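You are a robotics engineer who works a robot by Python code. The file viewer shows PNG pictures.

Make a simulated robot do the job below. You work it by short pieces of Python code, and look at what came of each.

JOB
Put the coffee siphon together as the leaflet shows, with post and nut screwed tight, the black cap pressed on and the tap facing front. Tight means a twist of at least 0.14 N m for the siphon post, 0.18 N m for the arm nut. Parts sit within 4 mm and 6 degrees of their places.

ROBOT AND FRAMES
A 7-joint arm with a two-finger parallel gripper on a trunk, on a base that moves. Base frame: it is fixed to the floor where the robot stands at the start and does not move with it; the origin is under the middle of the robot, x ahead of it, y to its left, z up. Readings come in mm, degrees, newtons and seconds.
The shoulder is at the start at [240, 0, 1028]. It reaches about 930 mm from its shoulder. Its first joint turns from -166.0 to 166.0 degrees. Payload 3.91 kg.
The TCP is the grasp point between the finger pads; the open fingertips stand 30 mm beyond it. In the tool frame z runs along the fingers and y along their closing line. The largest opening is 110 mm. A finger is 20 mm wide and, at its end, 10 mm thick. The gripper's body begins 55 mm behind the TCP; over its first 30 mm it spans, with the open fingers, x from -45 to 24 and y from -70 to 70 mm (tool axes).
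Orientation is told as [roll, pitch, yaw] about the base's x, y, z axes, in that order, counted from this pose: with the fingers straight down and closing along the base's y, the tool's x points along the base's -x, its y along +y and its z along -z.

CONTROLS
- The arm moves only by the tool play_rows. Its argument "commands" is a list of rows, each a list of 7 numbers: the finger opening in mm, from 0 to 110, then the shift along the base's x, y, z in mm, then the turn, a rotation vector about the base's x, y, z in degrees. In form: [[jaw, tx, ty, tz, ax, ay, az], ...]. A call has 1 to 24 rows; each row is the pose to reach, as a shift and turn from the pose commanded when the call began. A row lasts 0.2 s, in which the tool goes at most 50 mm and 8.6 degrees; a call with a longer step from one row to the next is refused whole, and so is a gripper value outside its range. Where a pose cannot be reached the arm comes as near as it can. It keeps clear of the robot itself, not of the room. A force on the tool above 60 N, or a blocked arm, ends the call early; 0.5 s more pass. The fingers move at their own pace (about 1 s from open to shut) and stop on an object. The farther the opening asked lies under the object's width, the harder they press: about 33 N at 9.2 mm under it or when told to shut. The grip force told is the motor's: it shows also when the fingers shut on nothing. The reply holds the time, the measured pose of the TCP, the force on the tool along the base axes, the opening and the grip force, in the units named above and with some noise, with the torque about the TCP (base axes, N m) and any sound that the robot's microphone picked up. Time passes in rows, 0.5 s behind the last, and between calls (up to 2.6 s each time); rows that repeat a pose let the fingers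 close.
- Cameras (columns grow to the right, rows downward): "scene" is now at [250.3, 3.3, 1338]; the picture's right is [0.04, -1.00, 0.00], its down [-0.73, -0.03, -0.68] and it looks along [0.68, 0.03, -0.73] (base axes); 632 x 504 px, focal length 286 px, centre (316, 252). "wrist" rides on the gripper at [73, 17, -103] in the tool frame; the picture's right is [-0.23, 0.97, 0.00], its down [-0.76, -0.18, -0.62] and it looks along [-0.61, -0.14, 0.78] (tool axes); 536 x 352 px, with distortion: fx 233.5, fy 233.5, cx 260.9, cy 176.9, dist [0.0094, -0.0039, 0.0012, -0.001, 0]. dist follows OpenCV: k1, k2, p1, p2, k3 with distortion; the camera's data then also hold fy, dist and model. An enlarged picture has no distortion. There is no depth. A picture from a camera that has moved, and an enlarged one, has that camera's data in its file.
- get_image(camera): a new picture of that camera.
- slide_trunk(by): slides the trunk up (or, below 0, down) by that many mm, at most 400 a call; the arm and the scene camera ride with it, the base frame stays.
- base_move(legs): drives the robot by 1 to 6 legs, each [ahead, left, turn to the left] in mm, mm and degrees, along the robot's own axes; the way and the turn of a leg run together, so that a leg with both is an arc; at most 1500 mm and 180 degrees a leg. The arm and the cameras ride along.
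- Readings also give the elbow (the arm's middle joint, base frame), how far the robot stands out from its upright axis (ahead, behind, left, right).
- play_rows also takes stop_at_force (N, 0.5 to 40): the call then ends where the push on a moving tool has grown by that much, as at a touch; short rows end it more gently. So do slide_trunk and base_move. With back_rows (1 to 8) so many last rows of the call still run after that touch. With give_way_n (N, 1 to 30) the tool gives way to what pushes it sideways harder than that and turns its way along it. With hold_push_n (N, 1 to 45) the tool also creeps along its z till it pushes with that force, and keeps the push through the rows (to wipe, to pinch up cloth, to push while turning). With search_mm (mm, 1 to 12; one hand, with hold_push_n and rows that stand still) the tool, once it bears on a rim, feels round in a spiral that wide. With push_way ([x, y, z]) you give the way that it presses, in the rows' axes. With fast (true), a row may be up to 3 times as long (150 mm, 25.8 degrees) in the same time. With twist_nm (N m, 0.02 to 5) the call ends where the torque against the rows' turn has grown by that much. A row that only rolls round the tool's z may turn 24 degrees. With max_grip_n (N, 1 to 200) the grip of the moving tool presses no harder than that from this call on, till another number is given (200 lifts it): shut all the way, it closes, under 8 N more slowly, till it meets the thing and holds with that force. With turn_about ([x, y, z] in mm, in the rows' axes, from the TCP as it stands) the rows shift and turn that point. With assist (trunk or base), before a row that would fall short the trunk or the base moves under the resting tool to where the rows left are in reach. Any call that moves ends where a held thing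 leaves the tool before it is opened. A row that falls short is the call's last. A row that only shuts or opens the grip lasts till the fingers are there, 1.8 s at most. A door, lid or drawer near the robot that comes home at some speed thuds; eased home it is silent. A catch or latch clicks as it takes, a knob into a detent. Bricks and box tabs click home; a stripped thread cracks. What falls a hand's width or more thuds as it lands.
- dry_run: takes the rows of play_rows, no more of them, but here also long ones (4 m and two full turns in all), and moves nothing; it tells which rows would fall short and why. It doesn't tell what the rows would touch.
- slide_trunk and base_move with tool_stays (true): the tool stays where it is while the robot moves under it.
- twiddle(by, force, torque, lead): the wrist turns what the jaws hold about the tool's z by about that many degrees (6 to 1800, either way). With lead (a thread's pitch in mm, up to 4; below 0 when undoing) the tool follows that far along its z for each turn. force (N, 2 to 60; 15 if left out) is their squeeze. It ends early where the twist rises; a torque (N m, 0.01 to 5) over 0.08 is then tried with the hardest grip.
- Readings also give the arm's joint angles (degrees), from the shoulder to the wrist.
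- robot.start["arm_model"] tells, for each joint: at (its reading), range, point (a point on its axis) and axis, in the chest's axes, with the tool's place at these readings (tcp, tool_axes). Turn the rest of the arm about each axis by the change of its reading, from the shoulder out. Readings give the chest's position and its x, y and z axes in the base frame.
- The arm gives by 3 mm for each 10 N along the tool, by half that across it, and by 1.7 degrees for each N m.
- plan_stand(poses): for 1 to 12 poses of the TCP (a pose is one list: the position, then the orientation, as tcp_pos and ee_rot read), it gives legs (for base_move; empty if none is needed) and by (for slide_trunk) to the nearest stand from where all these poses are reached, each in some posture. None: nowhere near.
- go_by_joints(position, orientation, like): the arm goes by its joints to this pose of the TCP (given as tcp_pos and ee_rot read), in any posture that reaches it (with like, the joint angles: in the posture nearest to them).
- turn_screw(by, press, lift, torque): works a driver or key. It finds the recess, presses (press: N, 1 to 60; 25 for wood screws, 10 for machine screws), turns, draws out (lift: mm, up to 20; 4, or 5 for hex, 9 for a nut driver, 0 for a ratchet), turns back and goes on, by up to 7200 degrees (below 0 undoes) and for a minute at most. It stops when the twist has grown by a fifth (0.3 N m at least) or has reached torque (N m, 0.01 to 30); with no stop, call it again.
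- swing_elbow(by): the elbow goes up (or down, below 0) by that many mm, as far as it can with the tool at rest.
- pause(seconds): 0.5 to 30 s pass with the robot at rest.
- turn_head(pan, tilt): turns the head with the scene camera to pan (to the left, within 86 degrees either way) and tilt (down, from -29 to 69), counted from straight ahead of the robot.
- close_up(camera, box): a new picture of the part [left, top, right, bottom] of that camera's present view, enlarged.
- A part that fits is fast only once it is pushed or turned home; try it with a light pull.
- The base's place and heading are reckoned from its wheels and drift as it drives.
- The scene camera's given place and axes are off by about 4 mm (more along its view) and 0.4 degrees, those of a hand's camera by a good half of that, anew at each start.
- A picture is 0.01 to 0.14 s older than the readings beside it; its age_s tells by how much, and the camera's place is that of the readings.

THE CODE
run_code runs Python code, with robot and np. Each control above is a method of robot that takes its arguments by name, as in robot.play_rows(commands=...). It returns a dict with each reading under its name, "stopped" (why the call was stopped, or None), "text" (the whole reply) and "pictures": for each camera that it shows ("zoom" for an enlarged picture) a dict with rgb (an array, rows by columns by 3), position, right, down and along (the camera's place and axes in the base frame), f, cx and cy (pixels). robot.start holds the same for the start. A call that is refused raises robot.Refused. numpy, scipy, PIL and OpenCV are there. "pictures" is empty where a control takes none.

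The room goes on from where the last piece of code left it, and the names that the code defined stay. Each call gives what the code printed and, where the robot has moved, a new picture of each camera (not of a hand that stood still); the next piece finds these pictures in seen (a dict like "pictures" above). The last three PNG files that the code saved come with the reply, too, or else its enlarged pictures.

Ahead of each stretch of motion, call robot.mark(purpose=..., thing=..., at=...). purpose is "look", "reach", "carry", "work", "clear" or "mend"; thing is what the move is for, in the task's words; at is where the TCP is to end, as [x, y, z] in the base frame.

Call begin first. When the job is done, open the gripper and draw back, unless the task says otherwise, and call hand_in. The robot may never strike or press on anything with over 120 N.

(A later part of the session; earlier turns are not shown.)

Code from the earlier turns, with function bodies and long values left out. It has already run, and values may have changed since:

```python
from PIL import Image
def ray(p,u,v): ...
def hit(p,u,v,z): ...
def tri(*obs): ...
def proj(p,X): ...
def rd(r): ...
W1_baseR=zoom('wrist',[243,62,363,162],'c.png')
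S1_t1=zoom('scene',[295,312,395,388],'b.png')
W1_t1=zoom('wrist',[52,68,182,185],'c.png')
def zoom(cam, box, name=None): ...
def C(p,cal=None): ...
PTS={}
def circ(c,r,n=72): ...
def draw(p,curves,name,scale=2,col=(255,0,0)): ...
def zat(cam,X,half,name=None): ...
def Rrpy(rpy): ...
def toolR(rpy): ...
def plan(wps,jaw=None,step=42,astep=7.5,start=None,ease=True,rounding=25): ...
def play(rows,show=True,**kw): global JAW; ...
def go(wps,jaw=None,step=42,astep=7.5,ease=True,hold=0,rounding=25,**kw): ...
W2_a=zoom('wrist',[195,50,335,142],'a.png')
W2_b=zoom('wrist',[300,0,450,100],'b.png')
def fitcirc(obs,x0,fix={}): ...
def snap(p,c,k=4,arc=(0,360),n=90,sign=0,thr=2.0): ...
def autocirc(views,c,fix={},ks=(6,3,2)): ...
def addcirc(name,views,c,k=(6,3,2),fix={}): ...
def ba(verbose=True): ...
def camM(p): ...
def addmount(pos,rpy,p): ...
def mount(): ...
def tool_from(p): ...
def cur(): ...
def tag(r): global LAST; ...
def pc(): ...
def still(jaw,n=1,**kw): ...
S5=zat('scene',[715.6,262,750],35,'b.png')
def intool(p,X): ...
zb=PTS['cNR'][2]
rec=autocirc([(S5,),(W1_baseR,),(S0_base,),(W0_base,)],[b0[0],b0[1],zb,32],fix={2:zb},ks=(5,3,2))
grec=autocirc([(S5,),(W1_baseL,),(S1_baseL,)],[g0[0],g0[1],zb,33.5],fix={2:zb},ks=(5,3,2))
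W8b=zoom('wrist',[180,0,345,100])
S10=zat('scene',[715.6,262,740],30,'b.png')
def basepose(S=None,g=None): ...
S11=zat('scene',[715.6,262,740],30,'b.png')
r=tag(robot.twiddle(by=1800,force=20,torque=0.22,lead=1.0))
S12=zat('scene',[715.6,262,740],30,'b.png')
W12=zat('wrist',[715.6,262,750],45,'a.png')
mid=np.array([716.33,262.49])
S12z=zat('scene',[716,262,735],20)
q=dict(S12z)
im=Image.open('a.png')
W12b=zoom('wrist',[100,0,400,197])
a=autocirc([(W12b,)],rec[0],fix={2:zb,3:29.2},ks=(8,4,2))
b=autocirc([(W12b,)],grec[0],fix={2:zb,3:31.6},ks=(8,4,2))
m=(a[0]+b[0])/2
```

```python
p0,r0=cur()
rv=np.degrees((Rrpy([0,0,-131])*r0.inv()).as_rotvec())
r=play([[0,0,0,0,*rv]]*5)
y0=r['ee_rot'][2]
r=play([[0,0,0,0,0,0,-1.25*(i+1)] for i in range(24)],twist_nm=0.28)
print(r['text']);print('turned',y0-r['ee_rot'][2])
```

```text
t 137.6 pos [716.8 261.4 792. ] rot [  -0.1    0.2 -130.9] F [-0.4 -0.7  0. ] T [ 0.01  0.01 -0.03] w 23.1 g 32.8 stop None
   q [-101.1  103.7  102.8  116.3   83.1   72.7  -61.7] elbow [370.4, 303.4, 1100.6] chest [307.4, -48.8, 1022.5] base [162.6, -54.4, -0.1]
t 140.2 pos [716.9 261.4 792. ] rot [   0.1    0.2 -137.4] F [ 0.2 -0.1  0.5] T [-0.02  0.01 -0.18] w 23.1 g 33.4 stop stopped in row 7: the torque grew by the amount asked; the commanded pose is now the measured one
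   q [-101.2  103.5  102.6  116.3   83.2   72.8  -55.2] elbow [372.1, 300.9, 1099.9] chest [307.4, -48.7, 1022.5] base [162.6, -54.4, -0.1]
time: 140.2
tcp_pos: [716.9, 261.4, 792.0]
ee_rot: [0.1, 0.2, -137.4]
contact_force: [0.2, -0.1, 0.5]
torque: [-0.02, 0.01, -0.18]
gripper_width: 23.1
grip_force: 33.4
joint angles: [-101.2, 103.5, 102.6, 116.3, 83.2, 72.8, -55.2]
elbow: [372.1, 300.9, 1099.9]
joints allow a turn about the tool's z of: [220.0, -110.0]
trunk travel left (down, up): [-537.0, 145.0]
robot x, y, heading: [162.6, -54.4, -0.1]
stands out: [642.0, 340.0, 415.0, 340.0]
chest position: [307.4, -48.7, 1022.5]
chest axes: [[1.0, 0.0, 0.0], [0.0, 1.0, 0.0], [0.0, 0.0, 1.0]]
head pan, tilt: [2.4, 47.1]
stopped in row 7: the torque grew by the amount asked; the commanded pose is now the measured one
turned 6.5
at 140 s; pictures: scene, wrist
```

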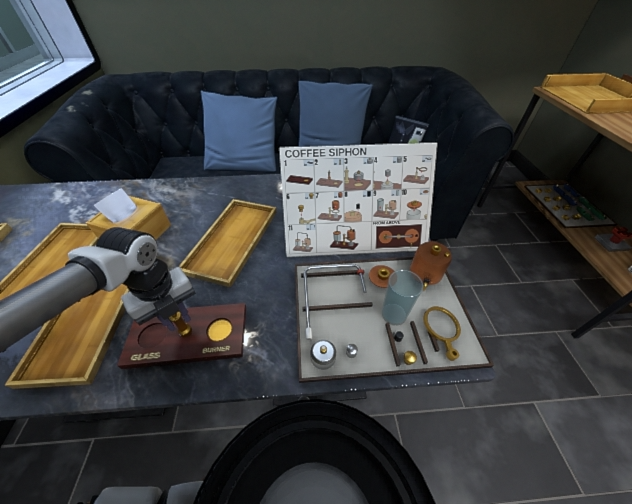

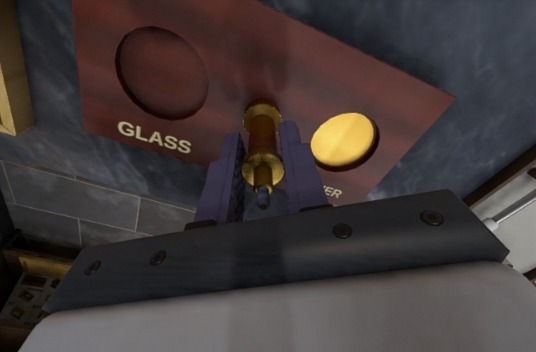

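```python
S13=zat('scene',[680,-85,730],45)
bx,by=PTS['wick'][:2]
bt=autocirc([(S1_t1,),(W2_b,),(W1_t1,),(S13,)],[bx,by,743,22],ks=(12,6,3,2));print('top',bt)
bs=autocirc([(S1_t1,),(W2_b,),(W1_t1,),(S13,)],[bx,by,736,28],ks=(8,4,2));print('shoulder',bs)
bb=autocirc([(S1_t1,(120,240)),(S13,(120,240)),(W1_t1,(60,170))],[bx,by,710.7,28],fix={0:bs[0][0],1:bs[0][1]},ks=(6,3,2));print('bottom',bb)
cx,cy=PTS['bcaptop'][:2]
cs_=autocirc([(S1_t1,),(W2_a,),(W1_t1,),(S13,)],[cx,cy,731,11.5],ks=(6,3,2));print('cap shoulder',cs_)
cb_=autocirc([(S1_t1,(120,230)),(S13,(120,230)),(W1_t1,(60,170))],[cx,cy,710.7,11.5],fix={0:cs_[0][0],1:cs_[0][1]},ks=(6,3,2));print('cap bottom',cb_)
cv=[circ(c[0][:3],c[0][3]) for c in (bt,bs,bb,cs_,cb_)]
draw(S13,cv,'a.png');draw(W2_b,cv,'b.png');draw(W1_t1,cv,'c.png')
basepose()
fl=autocirc([(S5,(-100,90)),(W8b,(20,170)),(W1_baseR,(-60,100))],[727,188,716,28],ks=(8,4,2));print('recess floor',fl)
```

```text
top (array([674.39, -54.71, 743.49,  21.91]), 0.28, [76, 81, 87, 77])
shoulder (array([674.72, -54.56, 738.15,  27.94]), 0.18, [88, 75, 84, 87])
bottom (array([674.72, -54.56, 708.6 ,  26.95]), 0.31, [79, 86, 73])
cap shoulder (array([ 687.28, -117.3 ,  731.64,   11.78]), 0.24, [84, 88, 86, 89])
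cap bottom (array([ 687.28, -117.32,  710.85,   12.3 ]), 0.17, [90, 90, 84])
burner (array([727.05, 188.41, 723.19,  29.11]), 0.28, [86]) glass (array([705.55, 336.57, 723.19,  31.58]), 0.2, [83]) mid [716.3  262.49] yaw 8.256111552086864
recess floor (array([726.52, 188.3 , 717.51,  25.95]), 0.27, [84, 66, 82])
at 140 s; pictures: a.png, b.png, c.png
```

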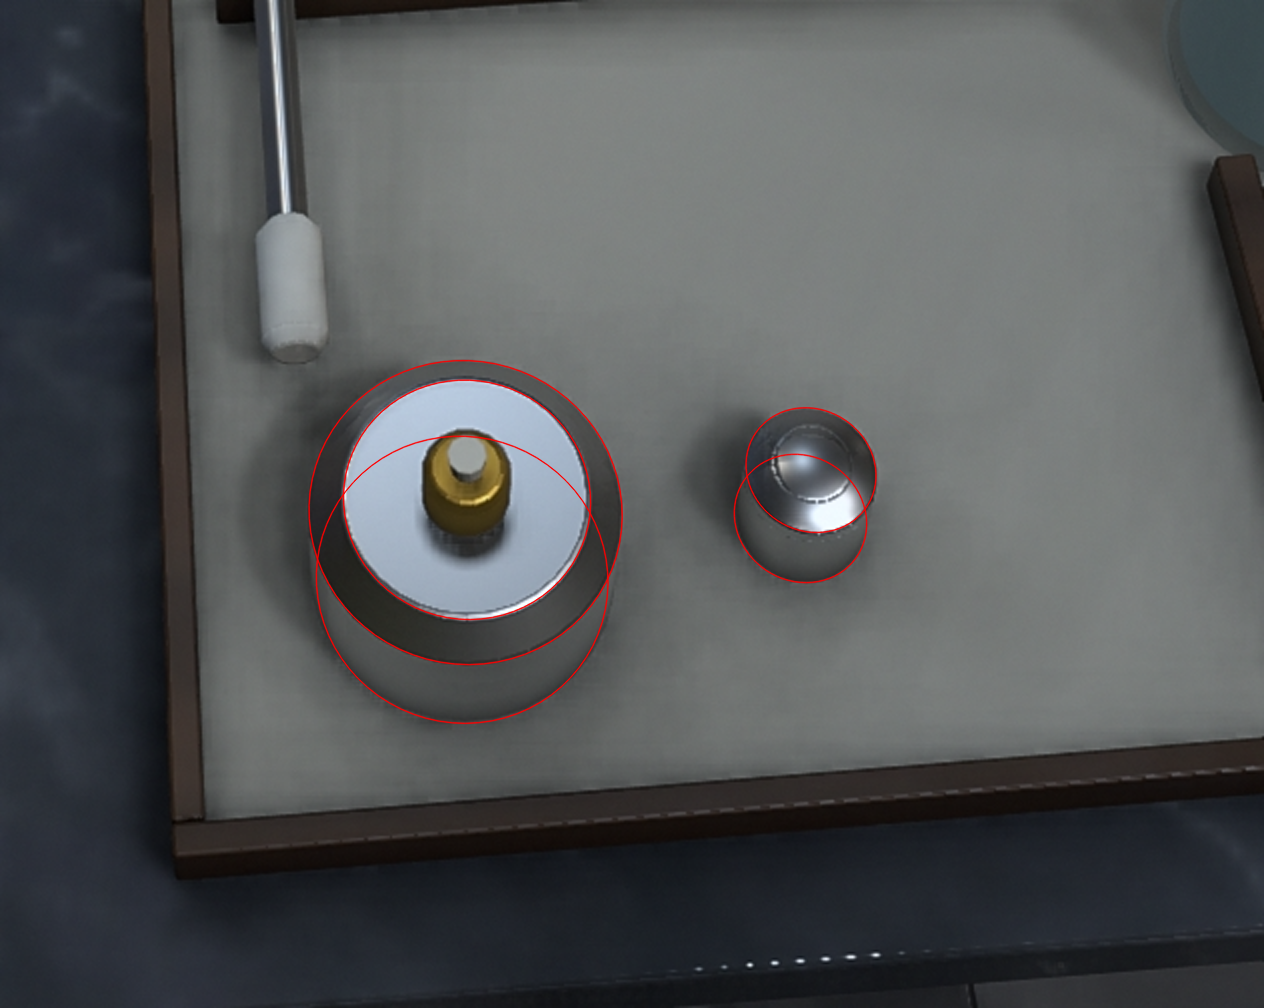

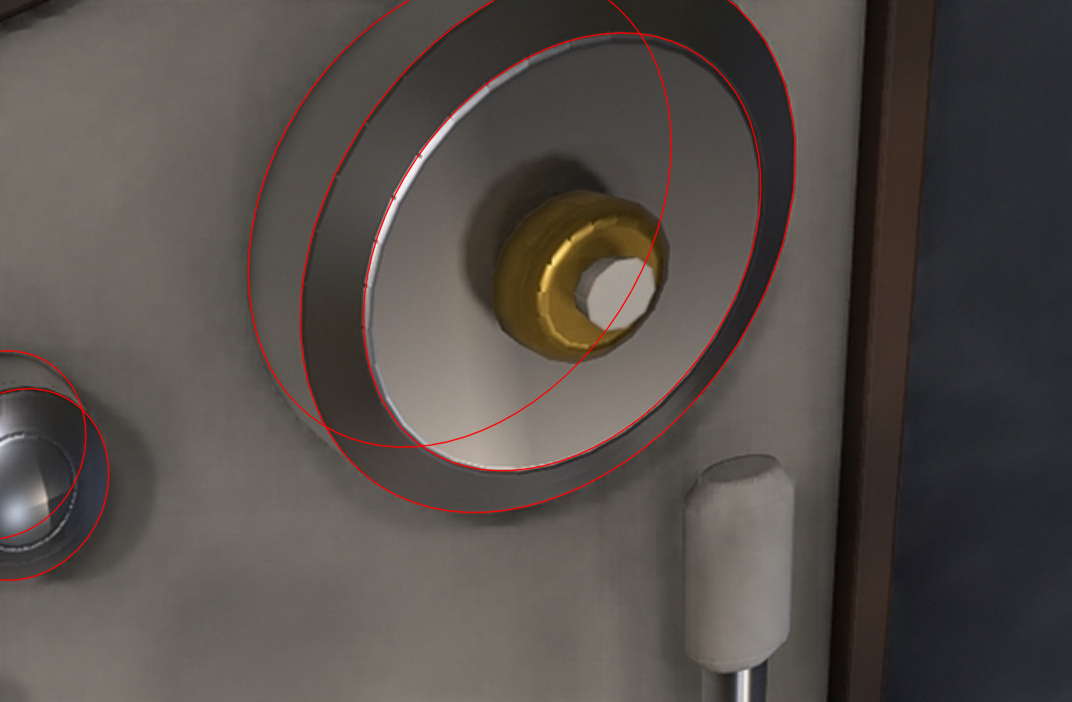

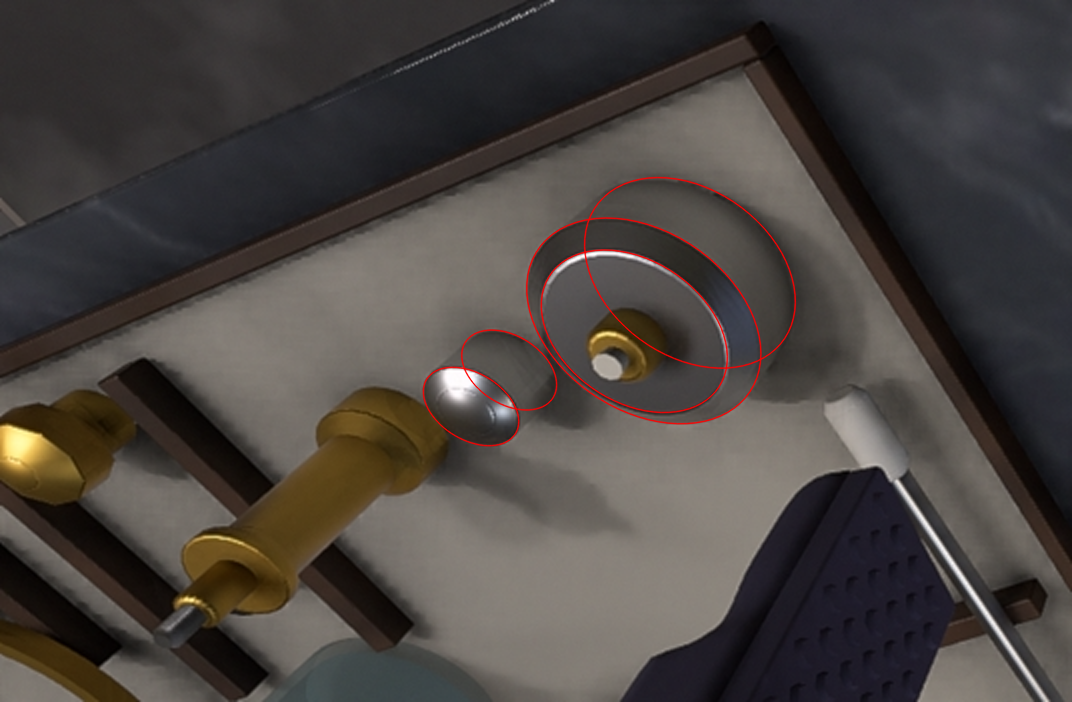

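```python
p0,r0=cur()
robot.mark(purpose='clear',thing='siphon post',at=[p0[0],p0[1],870])
r=still(42,1)
robot.mark(purpose='reach',thing='burner',at=[674.5,-54.6,750])
r=go([([p0[0],p0[1],880],[0,0,-150]),([674.5,-54.6,850],[0,0,105]),([674.5,-54.6,795],[0,0,98])],jaw=76,step=40,astep=8.3,rounding=20)
p=pc()
W14=zat('wrist',[674.5,-54.6,735],45)
a=autocirc([(W14,)],bs[0],fix={2:bs[0][2],3:28},ks=(8,4,2));b=autocirc([(W14,)],bt[0],fix={2:bt[0][2],3:21.9},ks=(8,4,2));print(a,b)
draw(W14,[circ(c[0][:3],c[0][3]) for c in (a,b)],'a.png')
```

```text
t 140.9 pos [716.8 261.4 792. ] rot [  -0.1    0.2 -136.9] F [-0.5  0.2  0.4] T [ 0.03  0.03 -0.02] w 42.2 g 0.0 stop None
   q [-101.2  103.5  102.6  116.3   83.2   72.8  -55.6] elbow [372.1, 300.9, 1099.9] chest [307.4, -48.8, 1022.5] base [162.6, -54.4, -0.1]
t 144.8 pos [678.3 -55.2 826. ] rot [  0.4   0.1 101.9] F [-0.9 -0.7 -0.3] T [ 0.    0.01 -0.01] w 76.0 g 0.1 stop None
   q [-71.9 103.1  92.3 146.7  84.2  77.9   4.2] elbow [550.1, 274.8, 1103.7] chest [306.4, -49.0, 1023.9] base [162.6, -54.4, -0.1]
cur [677.69 -55.32 826.7 ] [  0.44  -0.08 101.88]
(array([674.15, -54.16, 738.15,  28.02]), 0.11, [87]) (array([673.53, -53.91, 743.48,  21.89]), 0.17, [84])
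at 145 s; pictures: scene, wrist, a.png
```

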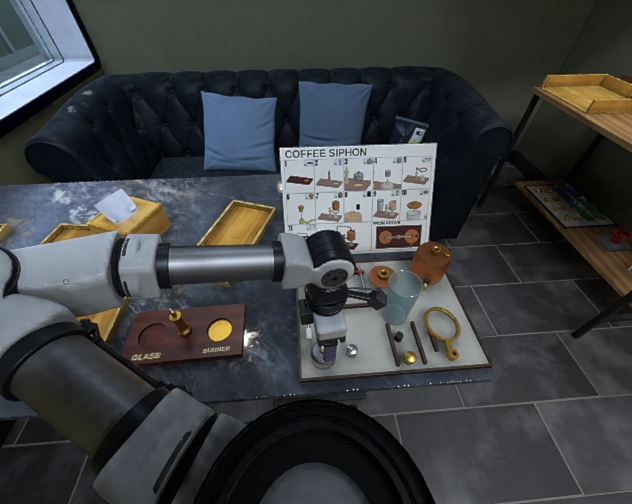

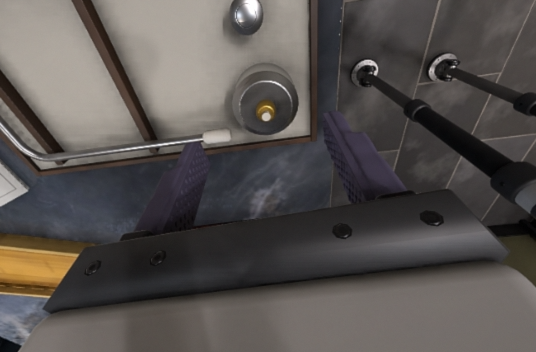

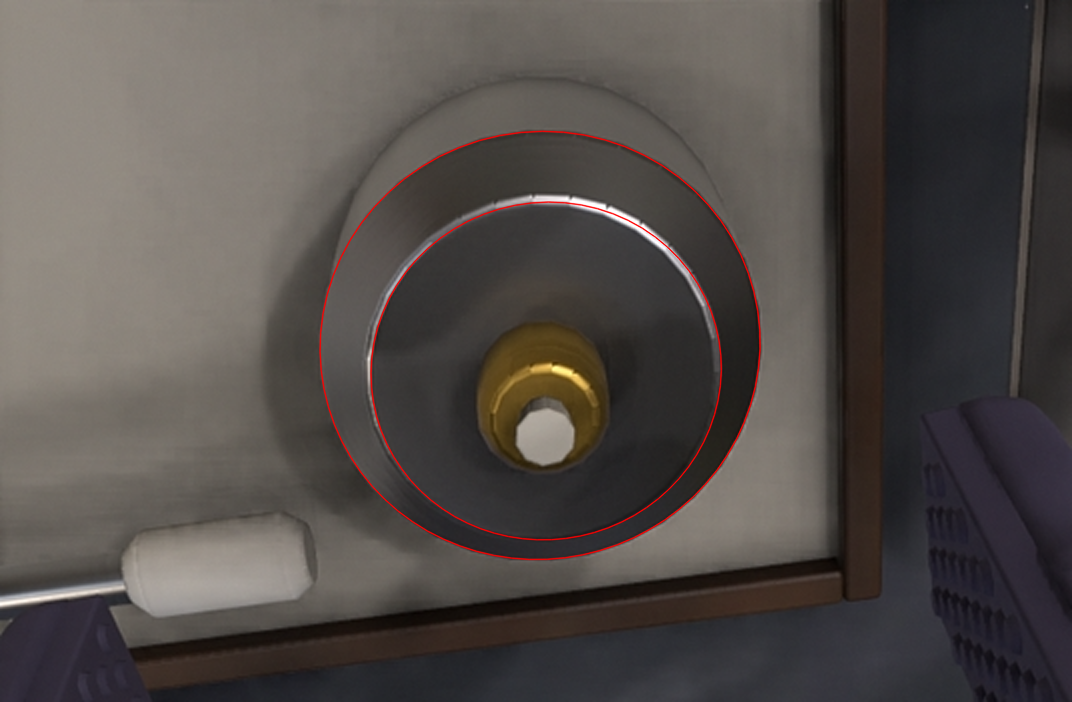

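```python
print(r['text'])
rows=plan([([674.3,-54.3,750],[0,0,98])],jaw=74,step=25)
print(robot.dry_run(commands=rows)['text'])
```

```text
time: 144.8
tcp_pos: [678.3, -55.2, 826.0]
ee_rot: [0.4, 0.1, 101.9]
contact_force: [-0.9, -0.7, -0.3]
torque: [0.0, 0.01, -0.01]
gripper_width: 76.0
grip_force: 0.1
joint angles: [-71.9, 103.1, 92.3, 146.7, 84.2, 77.9, 4.2]
elbow: [550.1, 274.8, 1103.7]
out of reach, approached as far as the arm can: row 17 (row 17: joint 4 at its end (1 is at the shoulder); short by 18.0 mm and 2.0 degrees)
joints allow a turn about the tool's z of: [160.0, -180.0]
trunk travel left (down, up): [-537.0, 145.0]
robot x, y, heading: [162.6, -54.4, -0.1]
stands out: [573.0, 340.0, 390.0, 340.0]
chest position: [306.4, -49.0, 1023.9]
chest axes: [[1.0, 0.0001, 0.0001], [-0.0001, 1.0, 0.0], [-0.0001, 0.0, 1.0]]
head pan, tilt: [2.4, 47.1]
every row is in reach
at 145 s; pictures: scene, wrist
```

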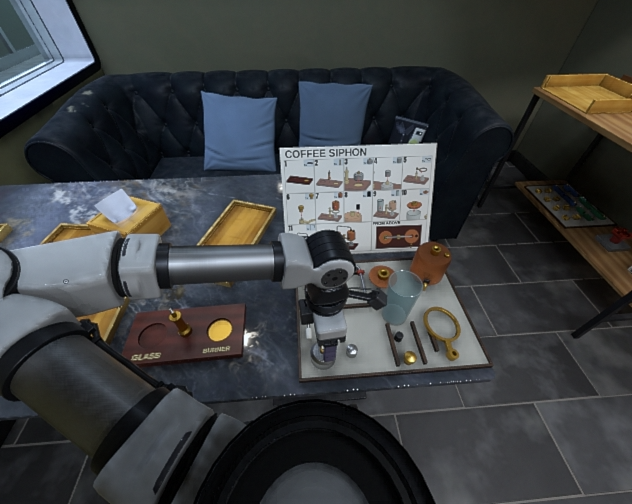

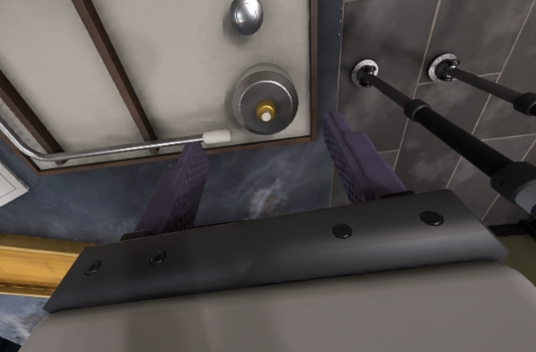

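```python
def go(wps,jaw=None,step=42,astep=7.5,ease=True,hold=0,rounding=25,check=True,**kw):
    rows=plan(wps,jaw,step,astep,ease=ease,rounding=rounding)
    rows+= [rows[-1]]*hold
    assert len(rows)<=24,len(rows)
    if check:
        t=robot.dry_run(commands=rows)['text']
        if 'every row is in reach' not in t: raise RuntimeError(t)
    r=play(rows,**kw)
    for l in r['text'].split('\n'):
        if ':' not in l or 'reach' in l or 'sound' in l or 'heard' in l or 'mean' in l: print('   >>',l)
    return r
r=go([([679,-54.4,795],[0,0,98]),([677.5,-54.3,775],[0,0,98])],jaw=74,step=25)
p=pc()
W15=zat('wrist',[674.5,-54.6,735],45)
a=autocirc([(W15,(190,370))],bs[0],fix={2:bs[0][2],3:28},ks=(8,4,2));print(a)
draw(W15,[circ(c[0][:3],c[0][3]) for c in (a,)],'a.png')
```

```text
t 146.2 pos [677.8 -54.5 774.1] rot [ 0.2  0.  98.1] F [ 0.   0.8 -0.7] T [-0.03 -0.02 -0.03] w 74.2 g 0.1 stop None
   q [-70.   99.7 102.9 146.4  95.3  74.8   5.8] elbow [561.5, 272.9, 1079.0] chest [306.5, -49.0, 1023.9] base [162.6, -54.4, -0.1]
cur [677.02 -53.7  773.1 ] [ 0.07  0.04 98.15]
(array([673.74, -55.21, 738.15,  27.99]), 0.11, [88])
at 146 s; pictures: scene, wrist, a.png
```

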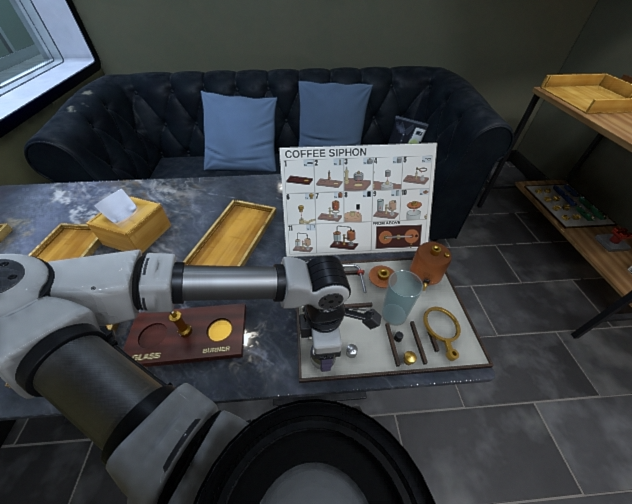

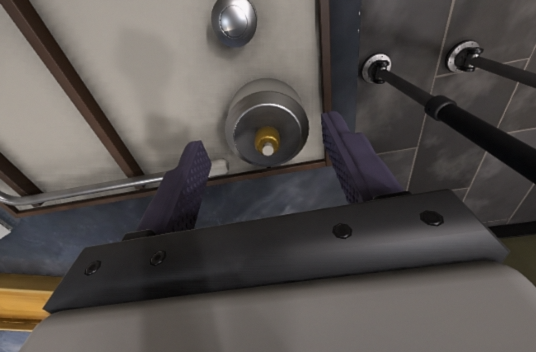

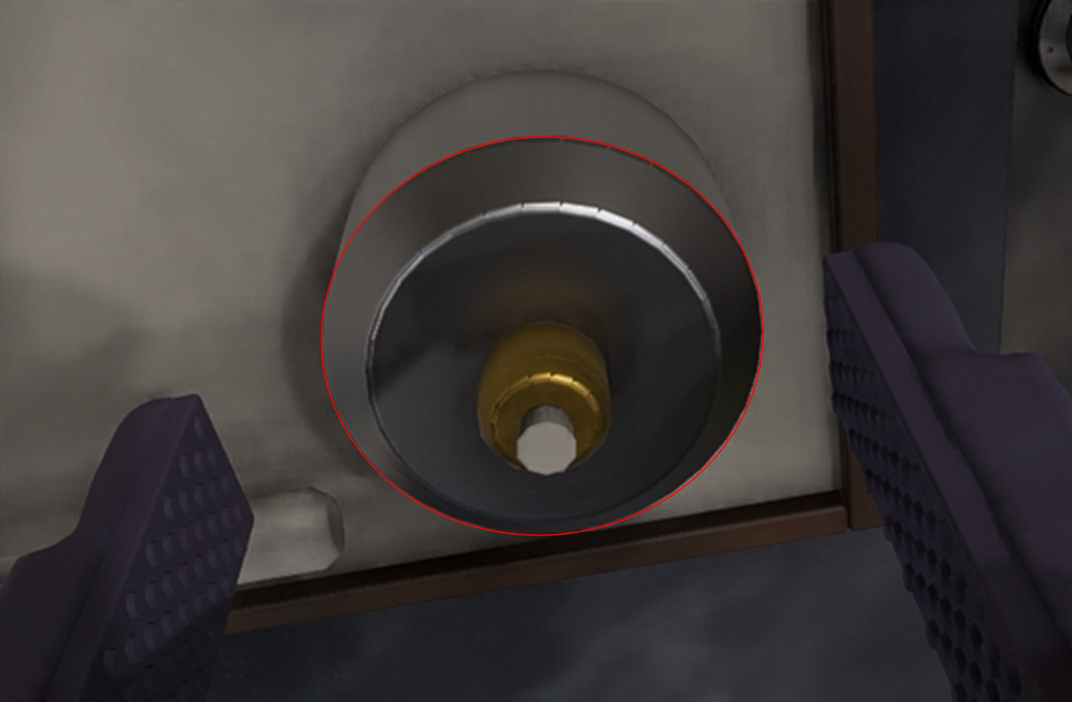

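```python
r=go([([673.9,-55.0,750],[0,0,98])],jaw=72,step=25)
r=still(0,2)
pg=pc()
BUR_DZ=pg[2]-710.7
W16=zat('wrist',[674.5,-54.6,735],45,'a.png')
robot.mark(purpose='carry',thing='burner',at=[727,188,757])
r=play([[0,x,0,z,0,0,0] for x,z in ((0,1.5),(0.5,4),(1.5,8),(3,14),(5,22),(6,27))])
p=pc()
W17=zat('wrist',[p[0],p[1],p[2]-15],45,'b.png')
```

```text
t 147.4 pos [674.5 -57.  751.2] rot [ 0.2  0.1 97.7] F [ 0.6 -1.1 -0.4] T [-0.02  0.01 -0.03] w 72.1 g 0.0 stop None
   q [-68.9  98.1 107.4 146.2 100.   73.6   4.8] elbow [566.2, 273.9, 1062.1] chest [306.5, -49.0, 1023.9] base [162.6, -54.4, -0.1]
t 148.8 pos [674.3 -57.  751.4] rot [ 0.   0.  97.6] F [-0.6 -0.7  0.1] T [-0.01  0.04  0.02] w 54.6 g 33.3 stop None
   q [-68.9  98.1 107.4 146.3 100.1  73.6   4.8] elbow [566.2, 273.9, 1062.1] chest [306.5, -49.0, 1023.9] base [162.6, -54.4, -0.1]
cur [673.97 -54.74 751.77] [ 0.03 -0.02 97.63]
t 150.3 pos [680.9 -53.7 777.8] rot [-0.1  0.  97.6] F [-0.1 -0.5 -1.4] T [ 0.04  0.01 -0.02] w 54.6 g 32.8 stop None
   q [-69.9 100.3 102.2 146.3  94.5  74.7   6.5] elbow [560.3, 271.4, 1078.6] chest [306.5, -48.9, 1023.9] base [162.6, -54.4, -0.1]
cur [680.42 -53.96 777.95] [-0.08  0.01 97.69]
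at 150 s; pictures: scene, wrist, a.png, b.png
```

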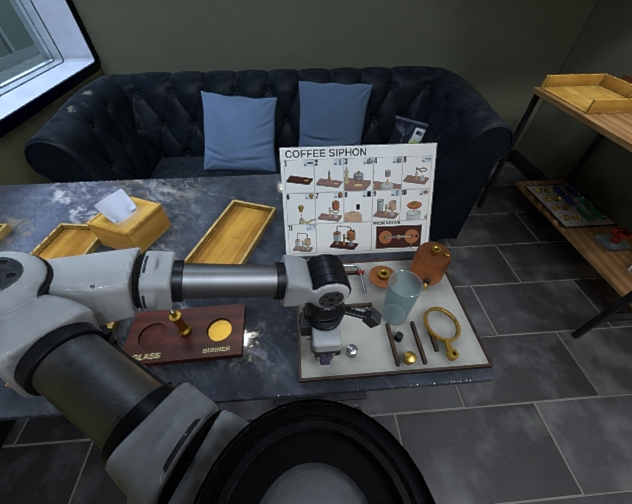

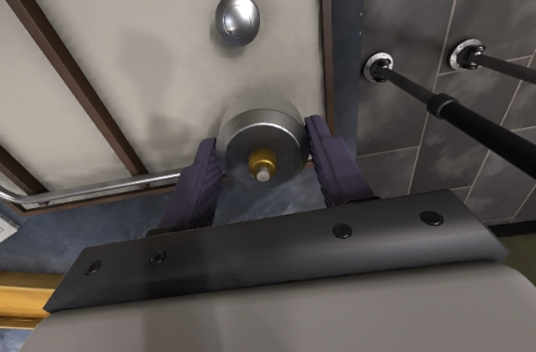

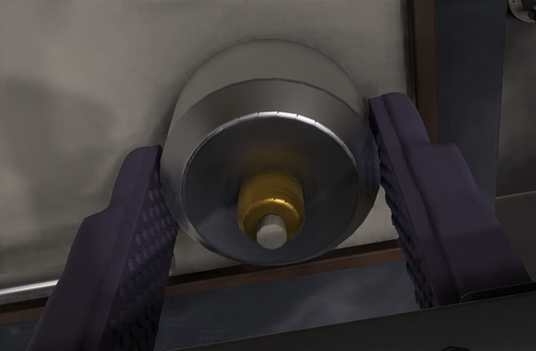

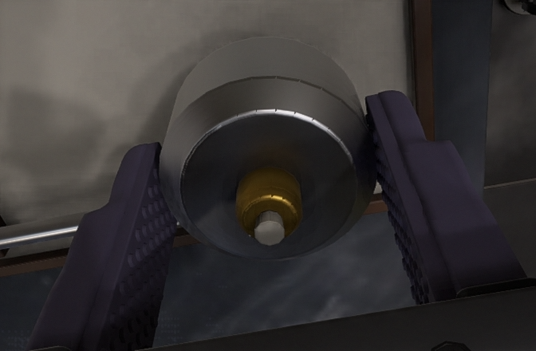

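```python
r=go([([690,-48,802],[0,0,98]),([727,188.2,800],[0,0,98]),([727,188.2,774],[0,0,98])],jaw=0,step=32,hold=1,rounding=20)
p=pc()
zs=p[2]-BUR_DZ+27.45
W18=zat('wrist',[727,188,745],60)
S18=zat('scene',[720,220,740],45)
a=autocirc([(W18,(190,370))],[p[0],p[1],zs,28],fix={2:zs,3:28},ks=(8,4,2));print('burner',a)
a2=autocirc([(S18,(200,300))],[p[0],p[1],zs-27.45,28],fix={2:zs-27.45,3:28},ks=(4,2));print('burner scene',a2)
cv=[circ(a[0][:3],28),circ(a[0][:3]-[0,0,27.45],28),circ([727,188.3,zb],29.2),PTS['cNR'],PTS['cFR'],PTS['B'],PTS['R']]
draw(W18,cv,'a.png');draw(S18,cv,'b.png')
```

```text
t 152.9 pos [727.3 186.6 774.2] rot [ 0.   0.  98.2] F [-0.6 -0.2 -0.4] T [-0.01 -0.01  0.  ] w 54.6 g 33.2 stop None
   q [-96.6  99.5 102.3 124.1  88.9  74.5  55.6] elbow [399.8, 309.1, 1074.4] chest [306.4, -50.1, 1023.4] base [162.6, -54.4, -0.1]
cur [725.93 185.52 774.52] [ 0.09  0.06 98.18]
burner (array([725.73, 185.64, 760.91,  28.  ]), 0.15, [84])
burner scene (array([726.71, 185.68, 733.46,  28.  ]), 0.38, [56])
at 153 s; pictures: scene, wrist, a.png, b.png
```

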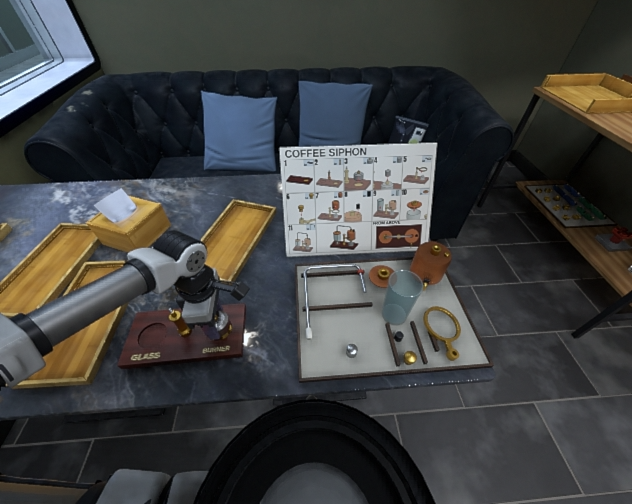

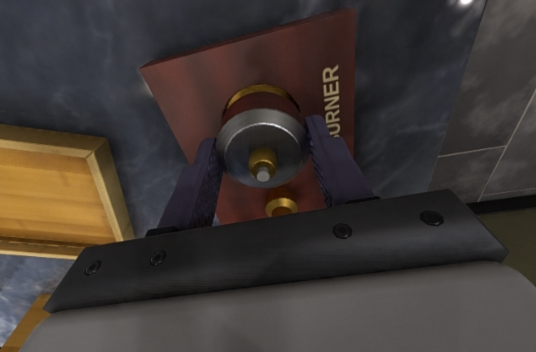

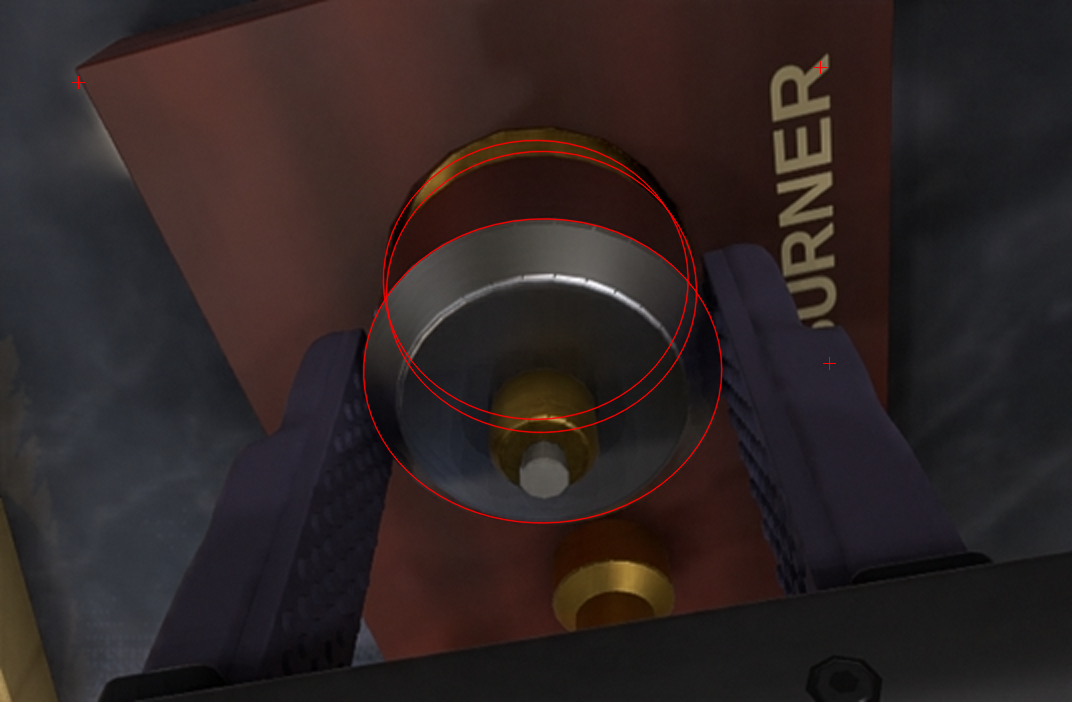

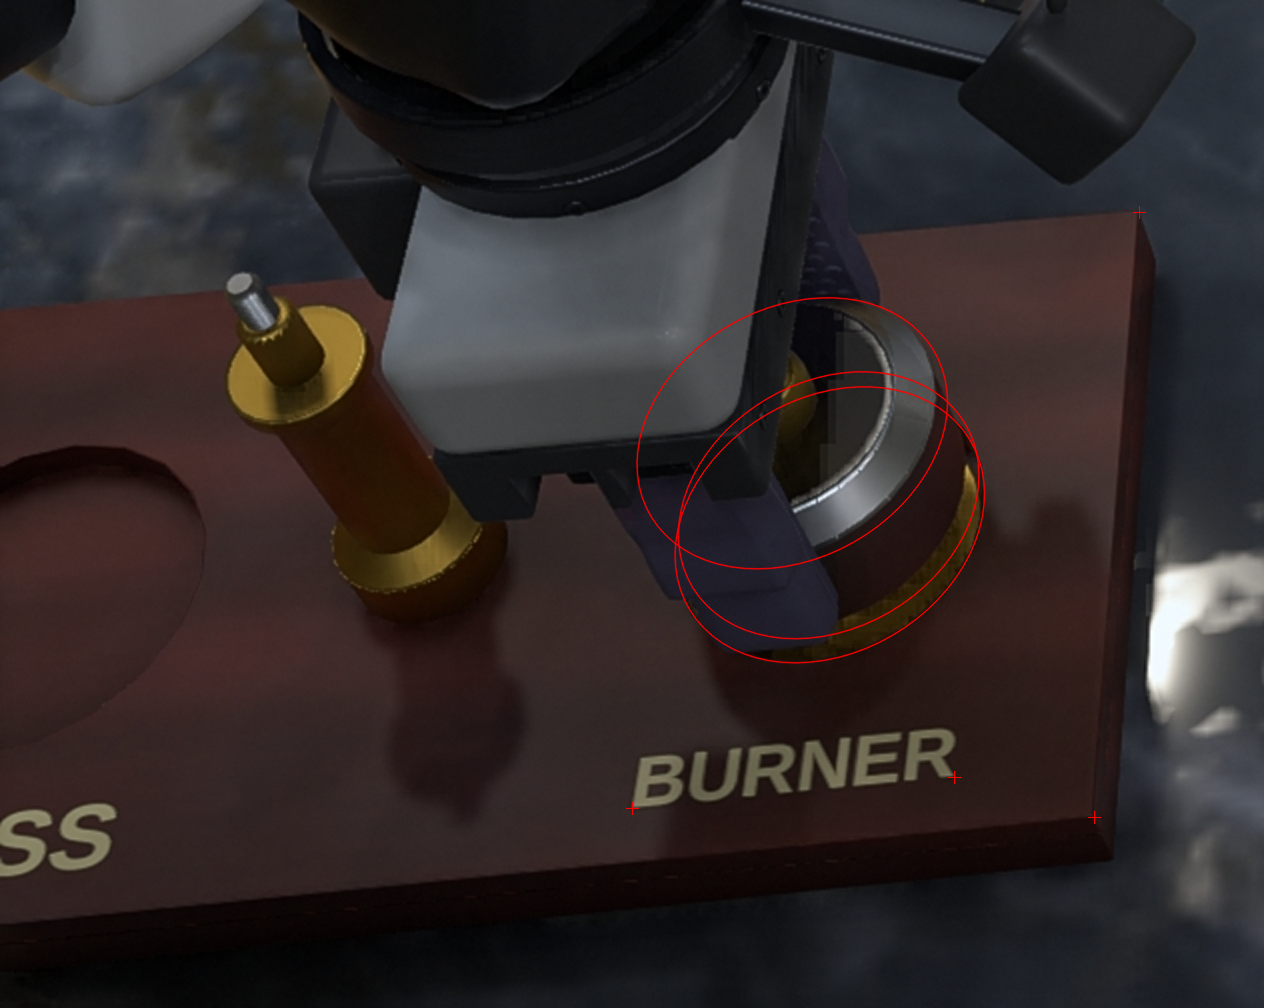

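```python
q=C(W18)
for n,u,v in (('cFR',76/2,68/2),('R',828/2,54/2)): print(n,hit(q,u,v,zb)-PTS[n])
rr=autocirc([(W18,(225,335))],[726.5,185.8,zb,29.2],fix={2:zb,3:29.2},ks=(3,2));print('recess',rr)
q=C(S18)
for n,u,v in (('cFR',1139/2,212/2),('R',953/2,776/2),('B',635/2,807/2)): print(n,hit(q,u,v,zb)-PTS[n])
print('burner scene shoulder',autocirc([(S18,(200,300))],[726,187.5,zs,28],fix={2:zs,3:28},ks=(6,3,2)))
print('burner scene top',autocirc([(S18,(200,320))],[726,187.5,zs+5.3,22],fix={2:zs+5.3,3:22},ks=(6,3,2)))
```

```text
cFR [-0.58 -2.05  0.06]
R [-1.23 -1.86 -0.03]
recess (array([726.2 , 186.45, 723.19,  29.2 ]), 0.27, [79])
cFR [-0.04 -0.2   0.06]
R [ 0.06  0.11 -0.03]
B [ 0.05 -0.64  0.01]
burner scene shoulder (array([727.29, 188.3 , 760.91,  28.  ]), 0.17, [84])
burner scene top (array([725.78, 189.79, 766.21,  22.  ]), 0.28, [75])
at 153 s; pictures: none, as the robot has not moved
```

```python
rows=[[0,0.3,0.5,-z,0,0,0] for z in (3,6,8,10,12,14,16,17.5,19)]
r=play(rows,stop_at_force=4)
p=pc();print('bottom z',p[2]-BUR_DZ, r['tcp_pos'][2]-BUR_DZ)
W19=zat('wrist',[727,188,735],50,'a.png')
S19=zat('scene',[727,188,735],30,'b.png')
```

```text
t 155.5 pos [728.8 187.2 758. ] rot [ 0.   0.  98.2] F [-0.5  0.3  1. ] T [ 0.04  0.07 -0.01] w 54.6 g 32.9 stop stopped in row 9: the force on the tool changed by as much as was asked; the commanded pose now lies on the row's line, as far along as the tool got
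   q [-95.9  98.3 104.4 123.4  90.8  73.4  55.4] elbow [404.7, 307.6, 1066.9] chest [306.3, -50.2, 1023.3] base [162.6, -54.4, -0.1]
cur [728.64 188.31 758.07] [ 0.    0.04 98.07]
bottom z 717.0000306836085 716.933812763349
at 155 s; pictures: scene, wrist, a.png, b.png
```

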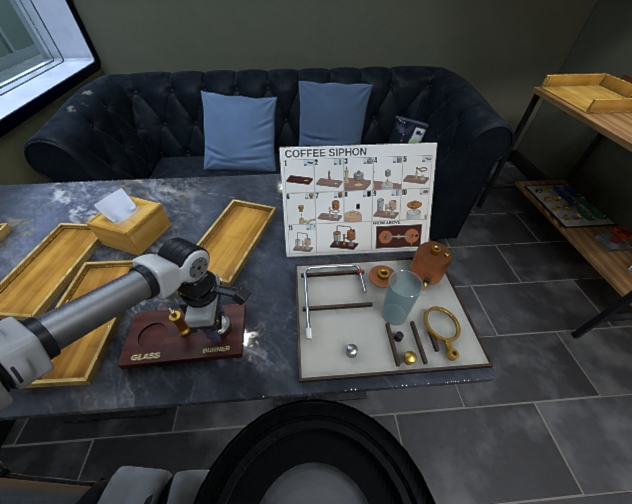

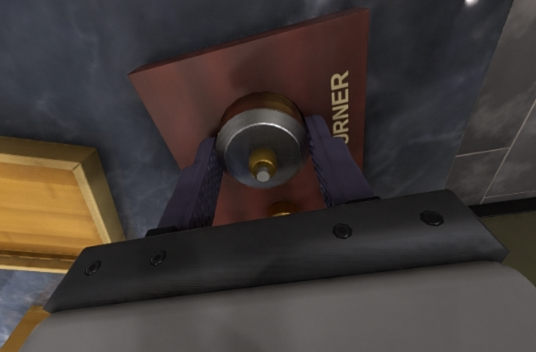

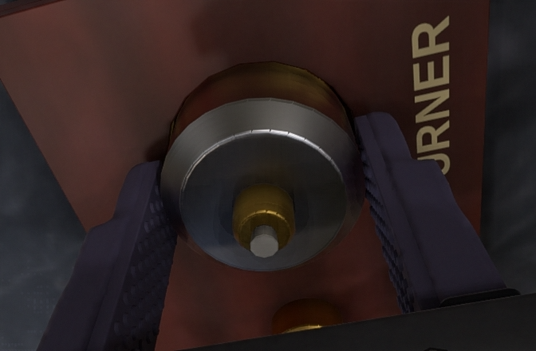

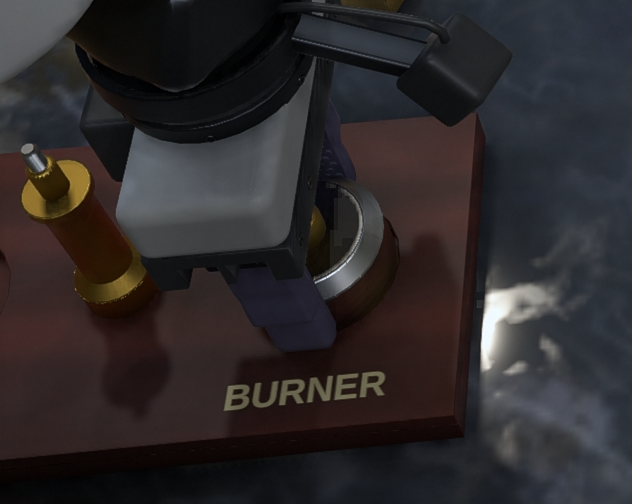

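```python
p0,r0=cur()
robot.mark(purpose='clear',thing='burner',at=[p0[0],p0[1],815])
r=still(68,1)
robot.mark(purpose='reach',thing='burner cap',at=[687.3,-117.3,746])
rows=plan([([p0[0],p0[1],822],[0,0,98]),([687.3,-117.3,810],[0,0,98]),([687.3,-117.3,772],[0,0,98])],jaw=42,step=40,rounding=20)
for w in rows[:3]: w[0]=68
print(robot.dry_run(commands=rows)['text'])
r=play(rows+[rows[-1]])
p=pc()
W20=zat('wrist',[687.3,-117.3,725],30)
a=autocirc([(W20,)],cs_[0],fix={2:cs_[0][2],3:11.8},ks=(12,6,3));b=autocirc([(W20,(220,340))],cb_[0],fix={2:710.8,3:12},ks=(12,6,3));print(a,b)
draw(W20,[circ(c[0][:3],c[0][3]) for c in (a,b)],'a.png')
S20=zat('scene',[727,188,745],35,'b.png')
```

```text
t 156.2 pos [728.8 187.2 758. ] rot [ 0.   0.  98.2] F [0.1 0.8 0.3] T [0.01 0.01 0.02] w 67.8 g 0.1 stop None
   q [-95.9  98.3 104.4 123.3  90.8  73.4  55.4] elbow [404.7, 307.6, 1066.9] chest [306.3, -50.2, 1023.4] base [162.6, -54.4, -0.1]
every row is in reach
t 159.1 pos [ 686.  -118.6  772.2] rot [-0.1 -0.1 98.2] F [ 0.4  0.1 -0.7] T [-0.01  0.    0.01] w 41.9 g 0.0 stop None
   q [-55.3 100.9 103.6 143.8  94.6  73.3  -6. ] elbow [636.5, 225.5, 1083.2] chest [306.5, -48.8, 1024.7] base [162.6, -54.4, -0.1]
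cur [ 685.87 -118.44  772.24] [-0.11  0.   98.14]
(array([ 688.  , -117.37,  731.65,   11.81]), 0.16, [82]) (array([ 687.87, -117.59,  710.8 ,   12.  ]), 0.12, [90])
at 159 s; pictures: scene, wrist, a.png, b.png
```

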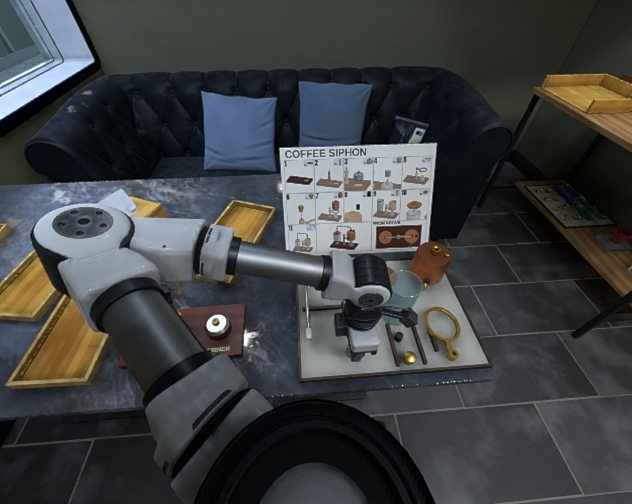

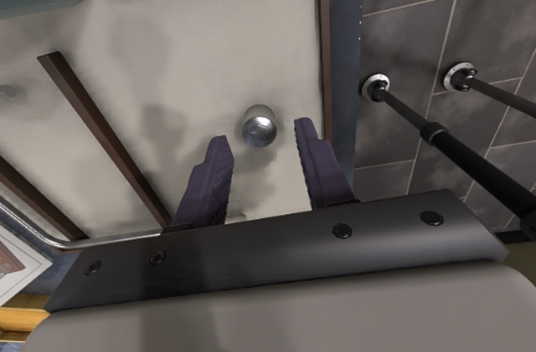

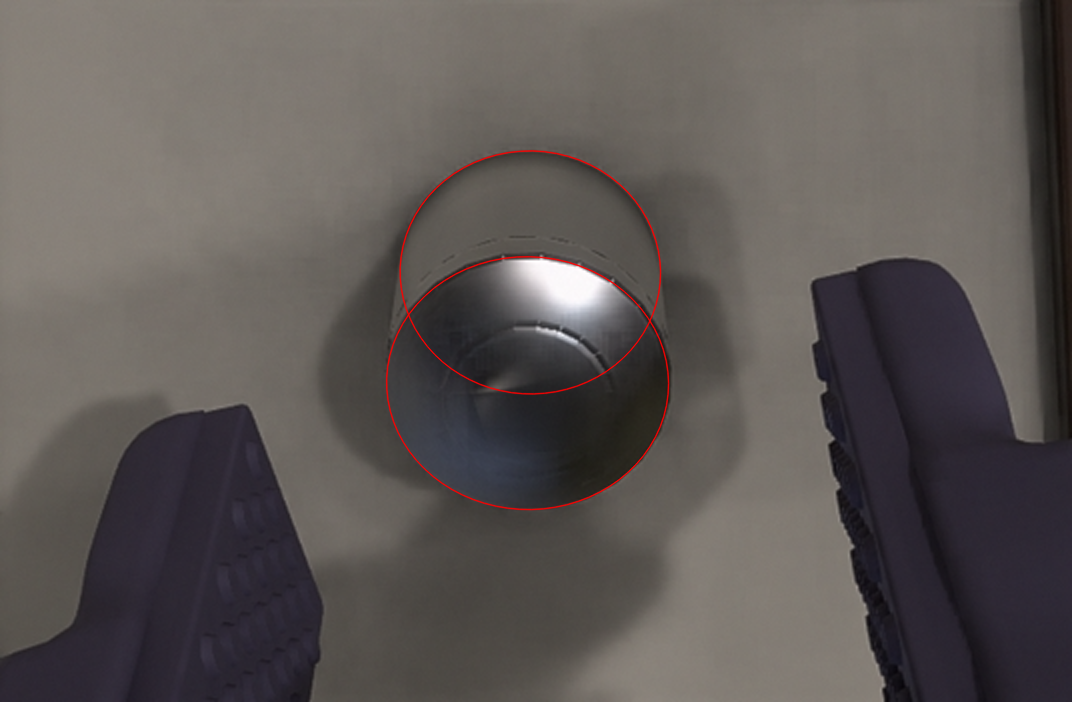

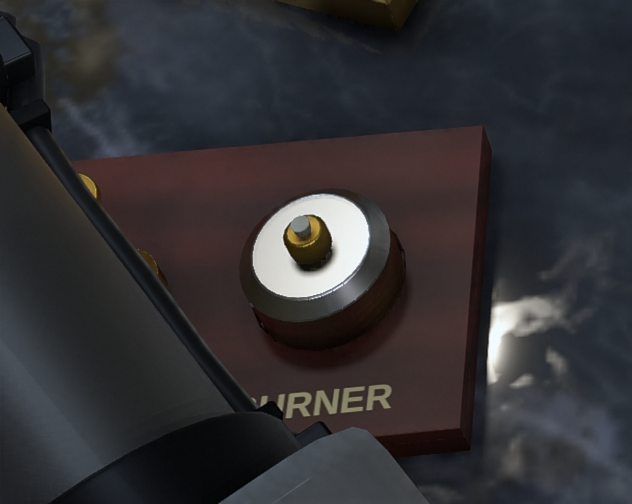

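```python
r=go([([687.9,-117.45,746.5],[0,0,98])],jaw=38,step=25)
r=still(0,2)
pg=pc();CAP_DZ=pg[2]-710.8
W21=zat('wrist',[687.9,-117.4,725],30)
a=autocirc([(W21,(200,360))],[pg[0],pg[1],731.65,11.8],fix={2:731.65,3:11.8},ks=(12,6,3));print(a)
CAP_T=intool(W21,a[0][:3]);print(CAP_T)
robot.mark(purpose='carry',thing='burner cap',at=[727,188,786])
assert 20<r['gripper_width']<25
r=go([([690,-115,815],[0,0,98]),([727,188.2,822],[0,0,98]),([727,188.2,811],[0,0,98])],jaw=0,step=32,hold=1,rounding=20)
p=pc()
W22=zat('wrist',[727,188,760],40)
S22=zat('scene',[727,188,760],30)
zs=p[2]-CAP_DZ+20.85
a=autocirc([(W22,(200,360))],[p[0],p[1],zs,11.8],fix={2:zs,3:11.8},ks=(8,4,2));print('cap',a)
b=autocirc([(W22,(200,360))],[727,188,744.5,28],fix={2:744.5,3:28},ks=(10,5,2));print('burner',b)
draw(W22,[circ(c[0][:3],c[0][3]) for c in (a,b)]+[circ(a[0][:3]-[0,0,20.85],12)],'a.png')
draw(S22,[circ(c[0][:3],c[0][3]) for c in (a,b)]+[circ(a[0][:3]-[0,0,20.85],12)],'b.png')
```

```text
t 160.2 pos [ 689.  -116.3  746.5] rot [-0.1  0.  98.2] F [-0.1 -0.1  0.8] T [-0.02  0.02  0.03] w 37.6 g 0.1 stop None
   q [-54.4  98.9 108.3 142.4  99.2  71.8  -6.2] elbow [641.9, 222.9, 1068.4] chest [306.5, -48.8, 1024.6] base [162.6, -54.4, -0.1]
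t 161.2 pos [ 689.  -116.2  746.5] rot [ 0.   0.  97.7] F [ 0.5 -0.3  0.7] T [ 0.01 -0.02  0.  ] w 22.6 g 33.0 stop None
   q [-54.4  99.  108.3 142.4  99.2  71.8  -5.7] elbow [641.9, 222.9, 1068.4] chest [306.5, -48.8, 1024.6] base [162.6, -54.4, -0.1]
cur [ 688.9  -116.29  746.58] [-0.2   0.08 97.65]
(array([ 689.31, -116.93,  731.65,   11.8 ]), 0.19, [83])
[ 0.67 -0.27 14.93]
t 164.5 pos [726.7 187.6 811. ] rot [ 0.3 -0.1 98.1] F [-0.6  0.2  0.1] T [ 0.   -0.03  0.01] w 22.6 g 33.0 stop None
   q [-97.4 102.7  98.3 124.2  83.8  76.4  56.8] elbow [396.7, 304.7, 1096.2] chest [306.6, -49.4, 1022.0] base [162.6, -54.4, -0.1]
cur [726.54 186.88 809.17] [ 0.28  0.02 98.18]
cap (array([726.41, 186.43, 794.23,  11.8 ]), 0.1, [84])
burner (array([727.63, 186.68, 744.5 ,  28.  ]), 0.06, [89])
at 165 s; pictures: scene, wrist, a.png, b.png
```

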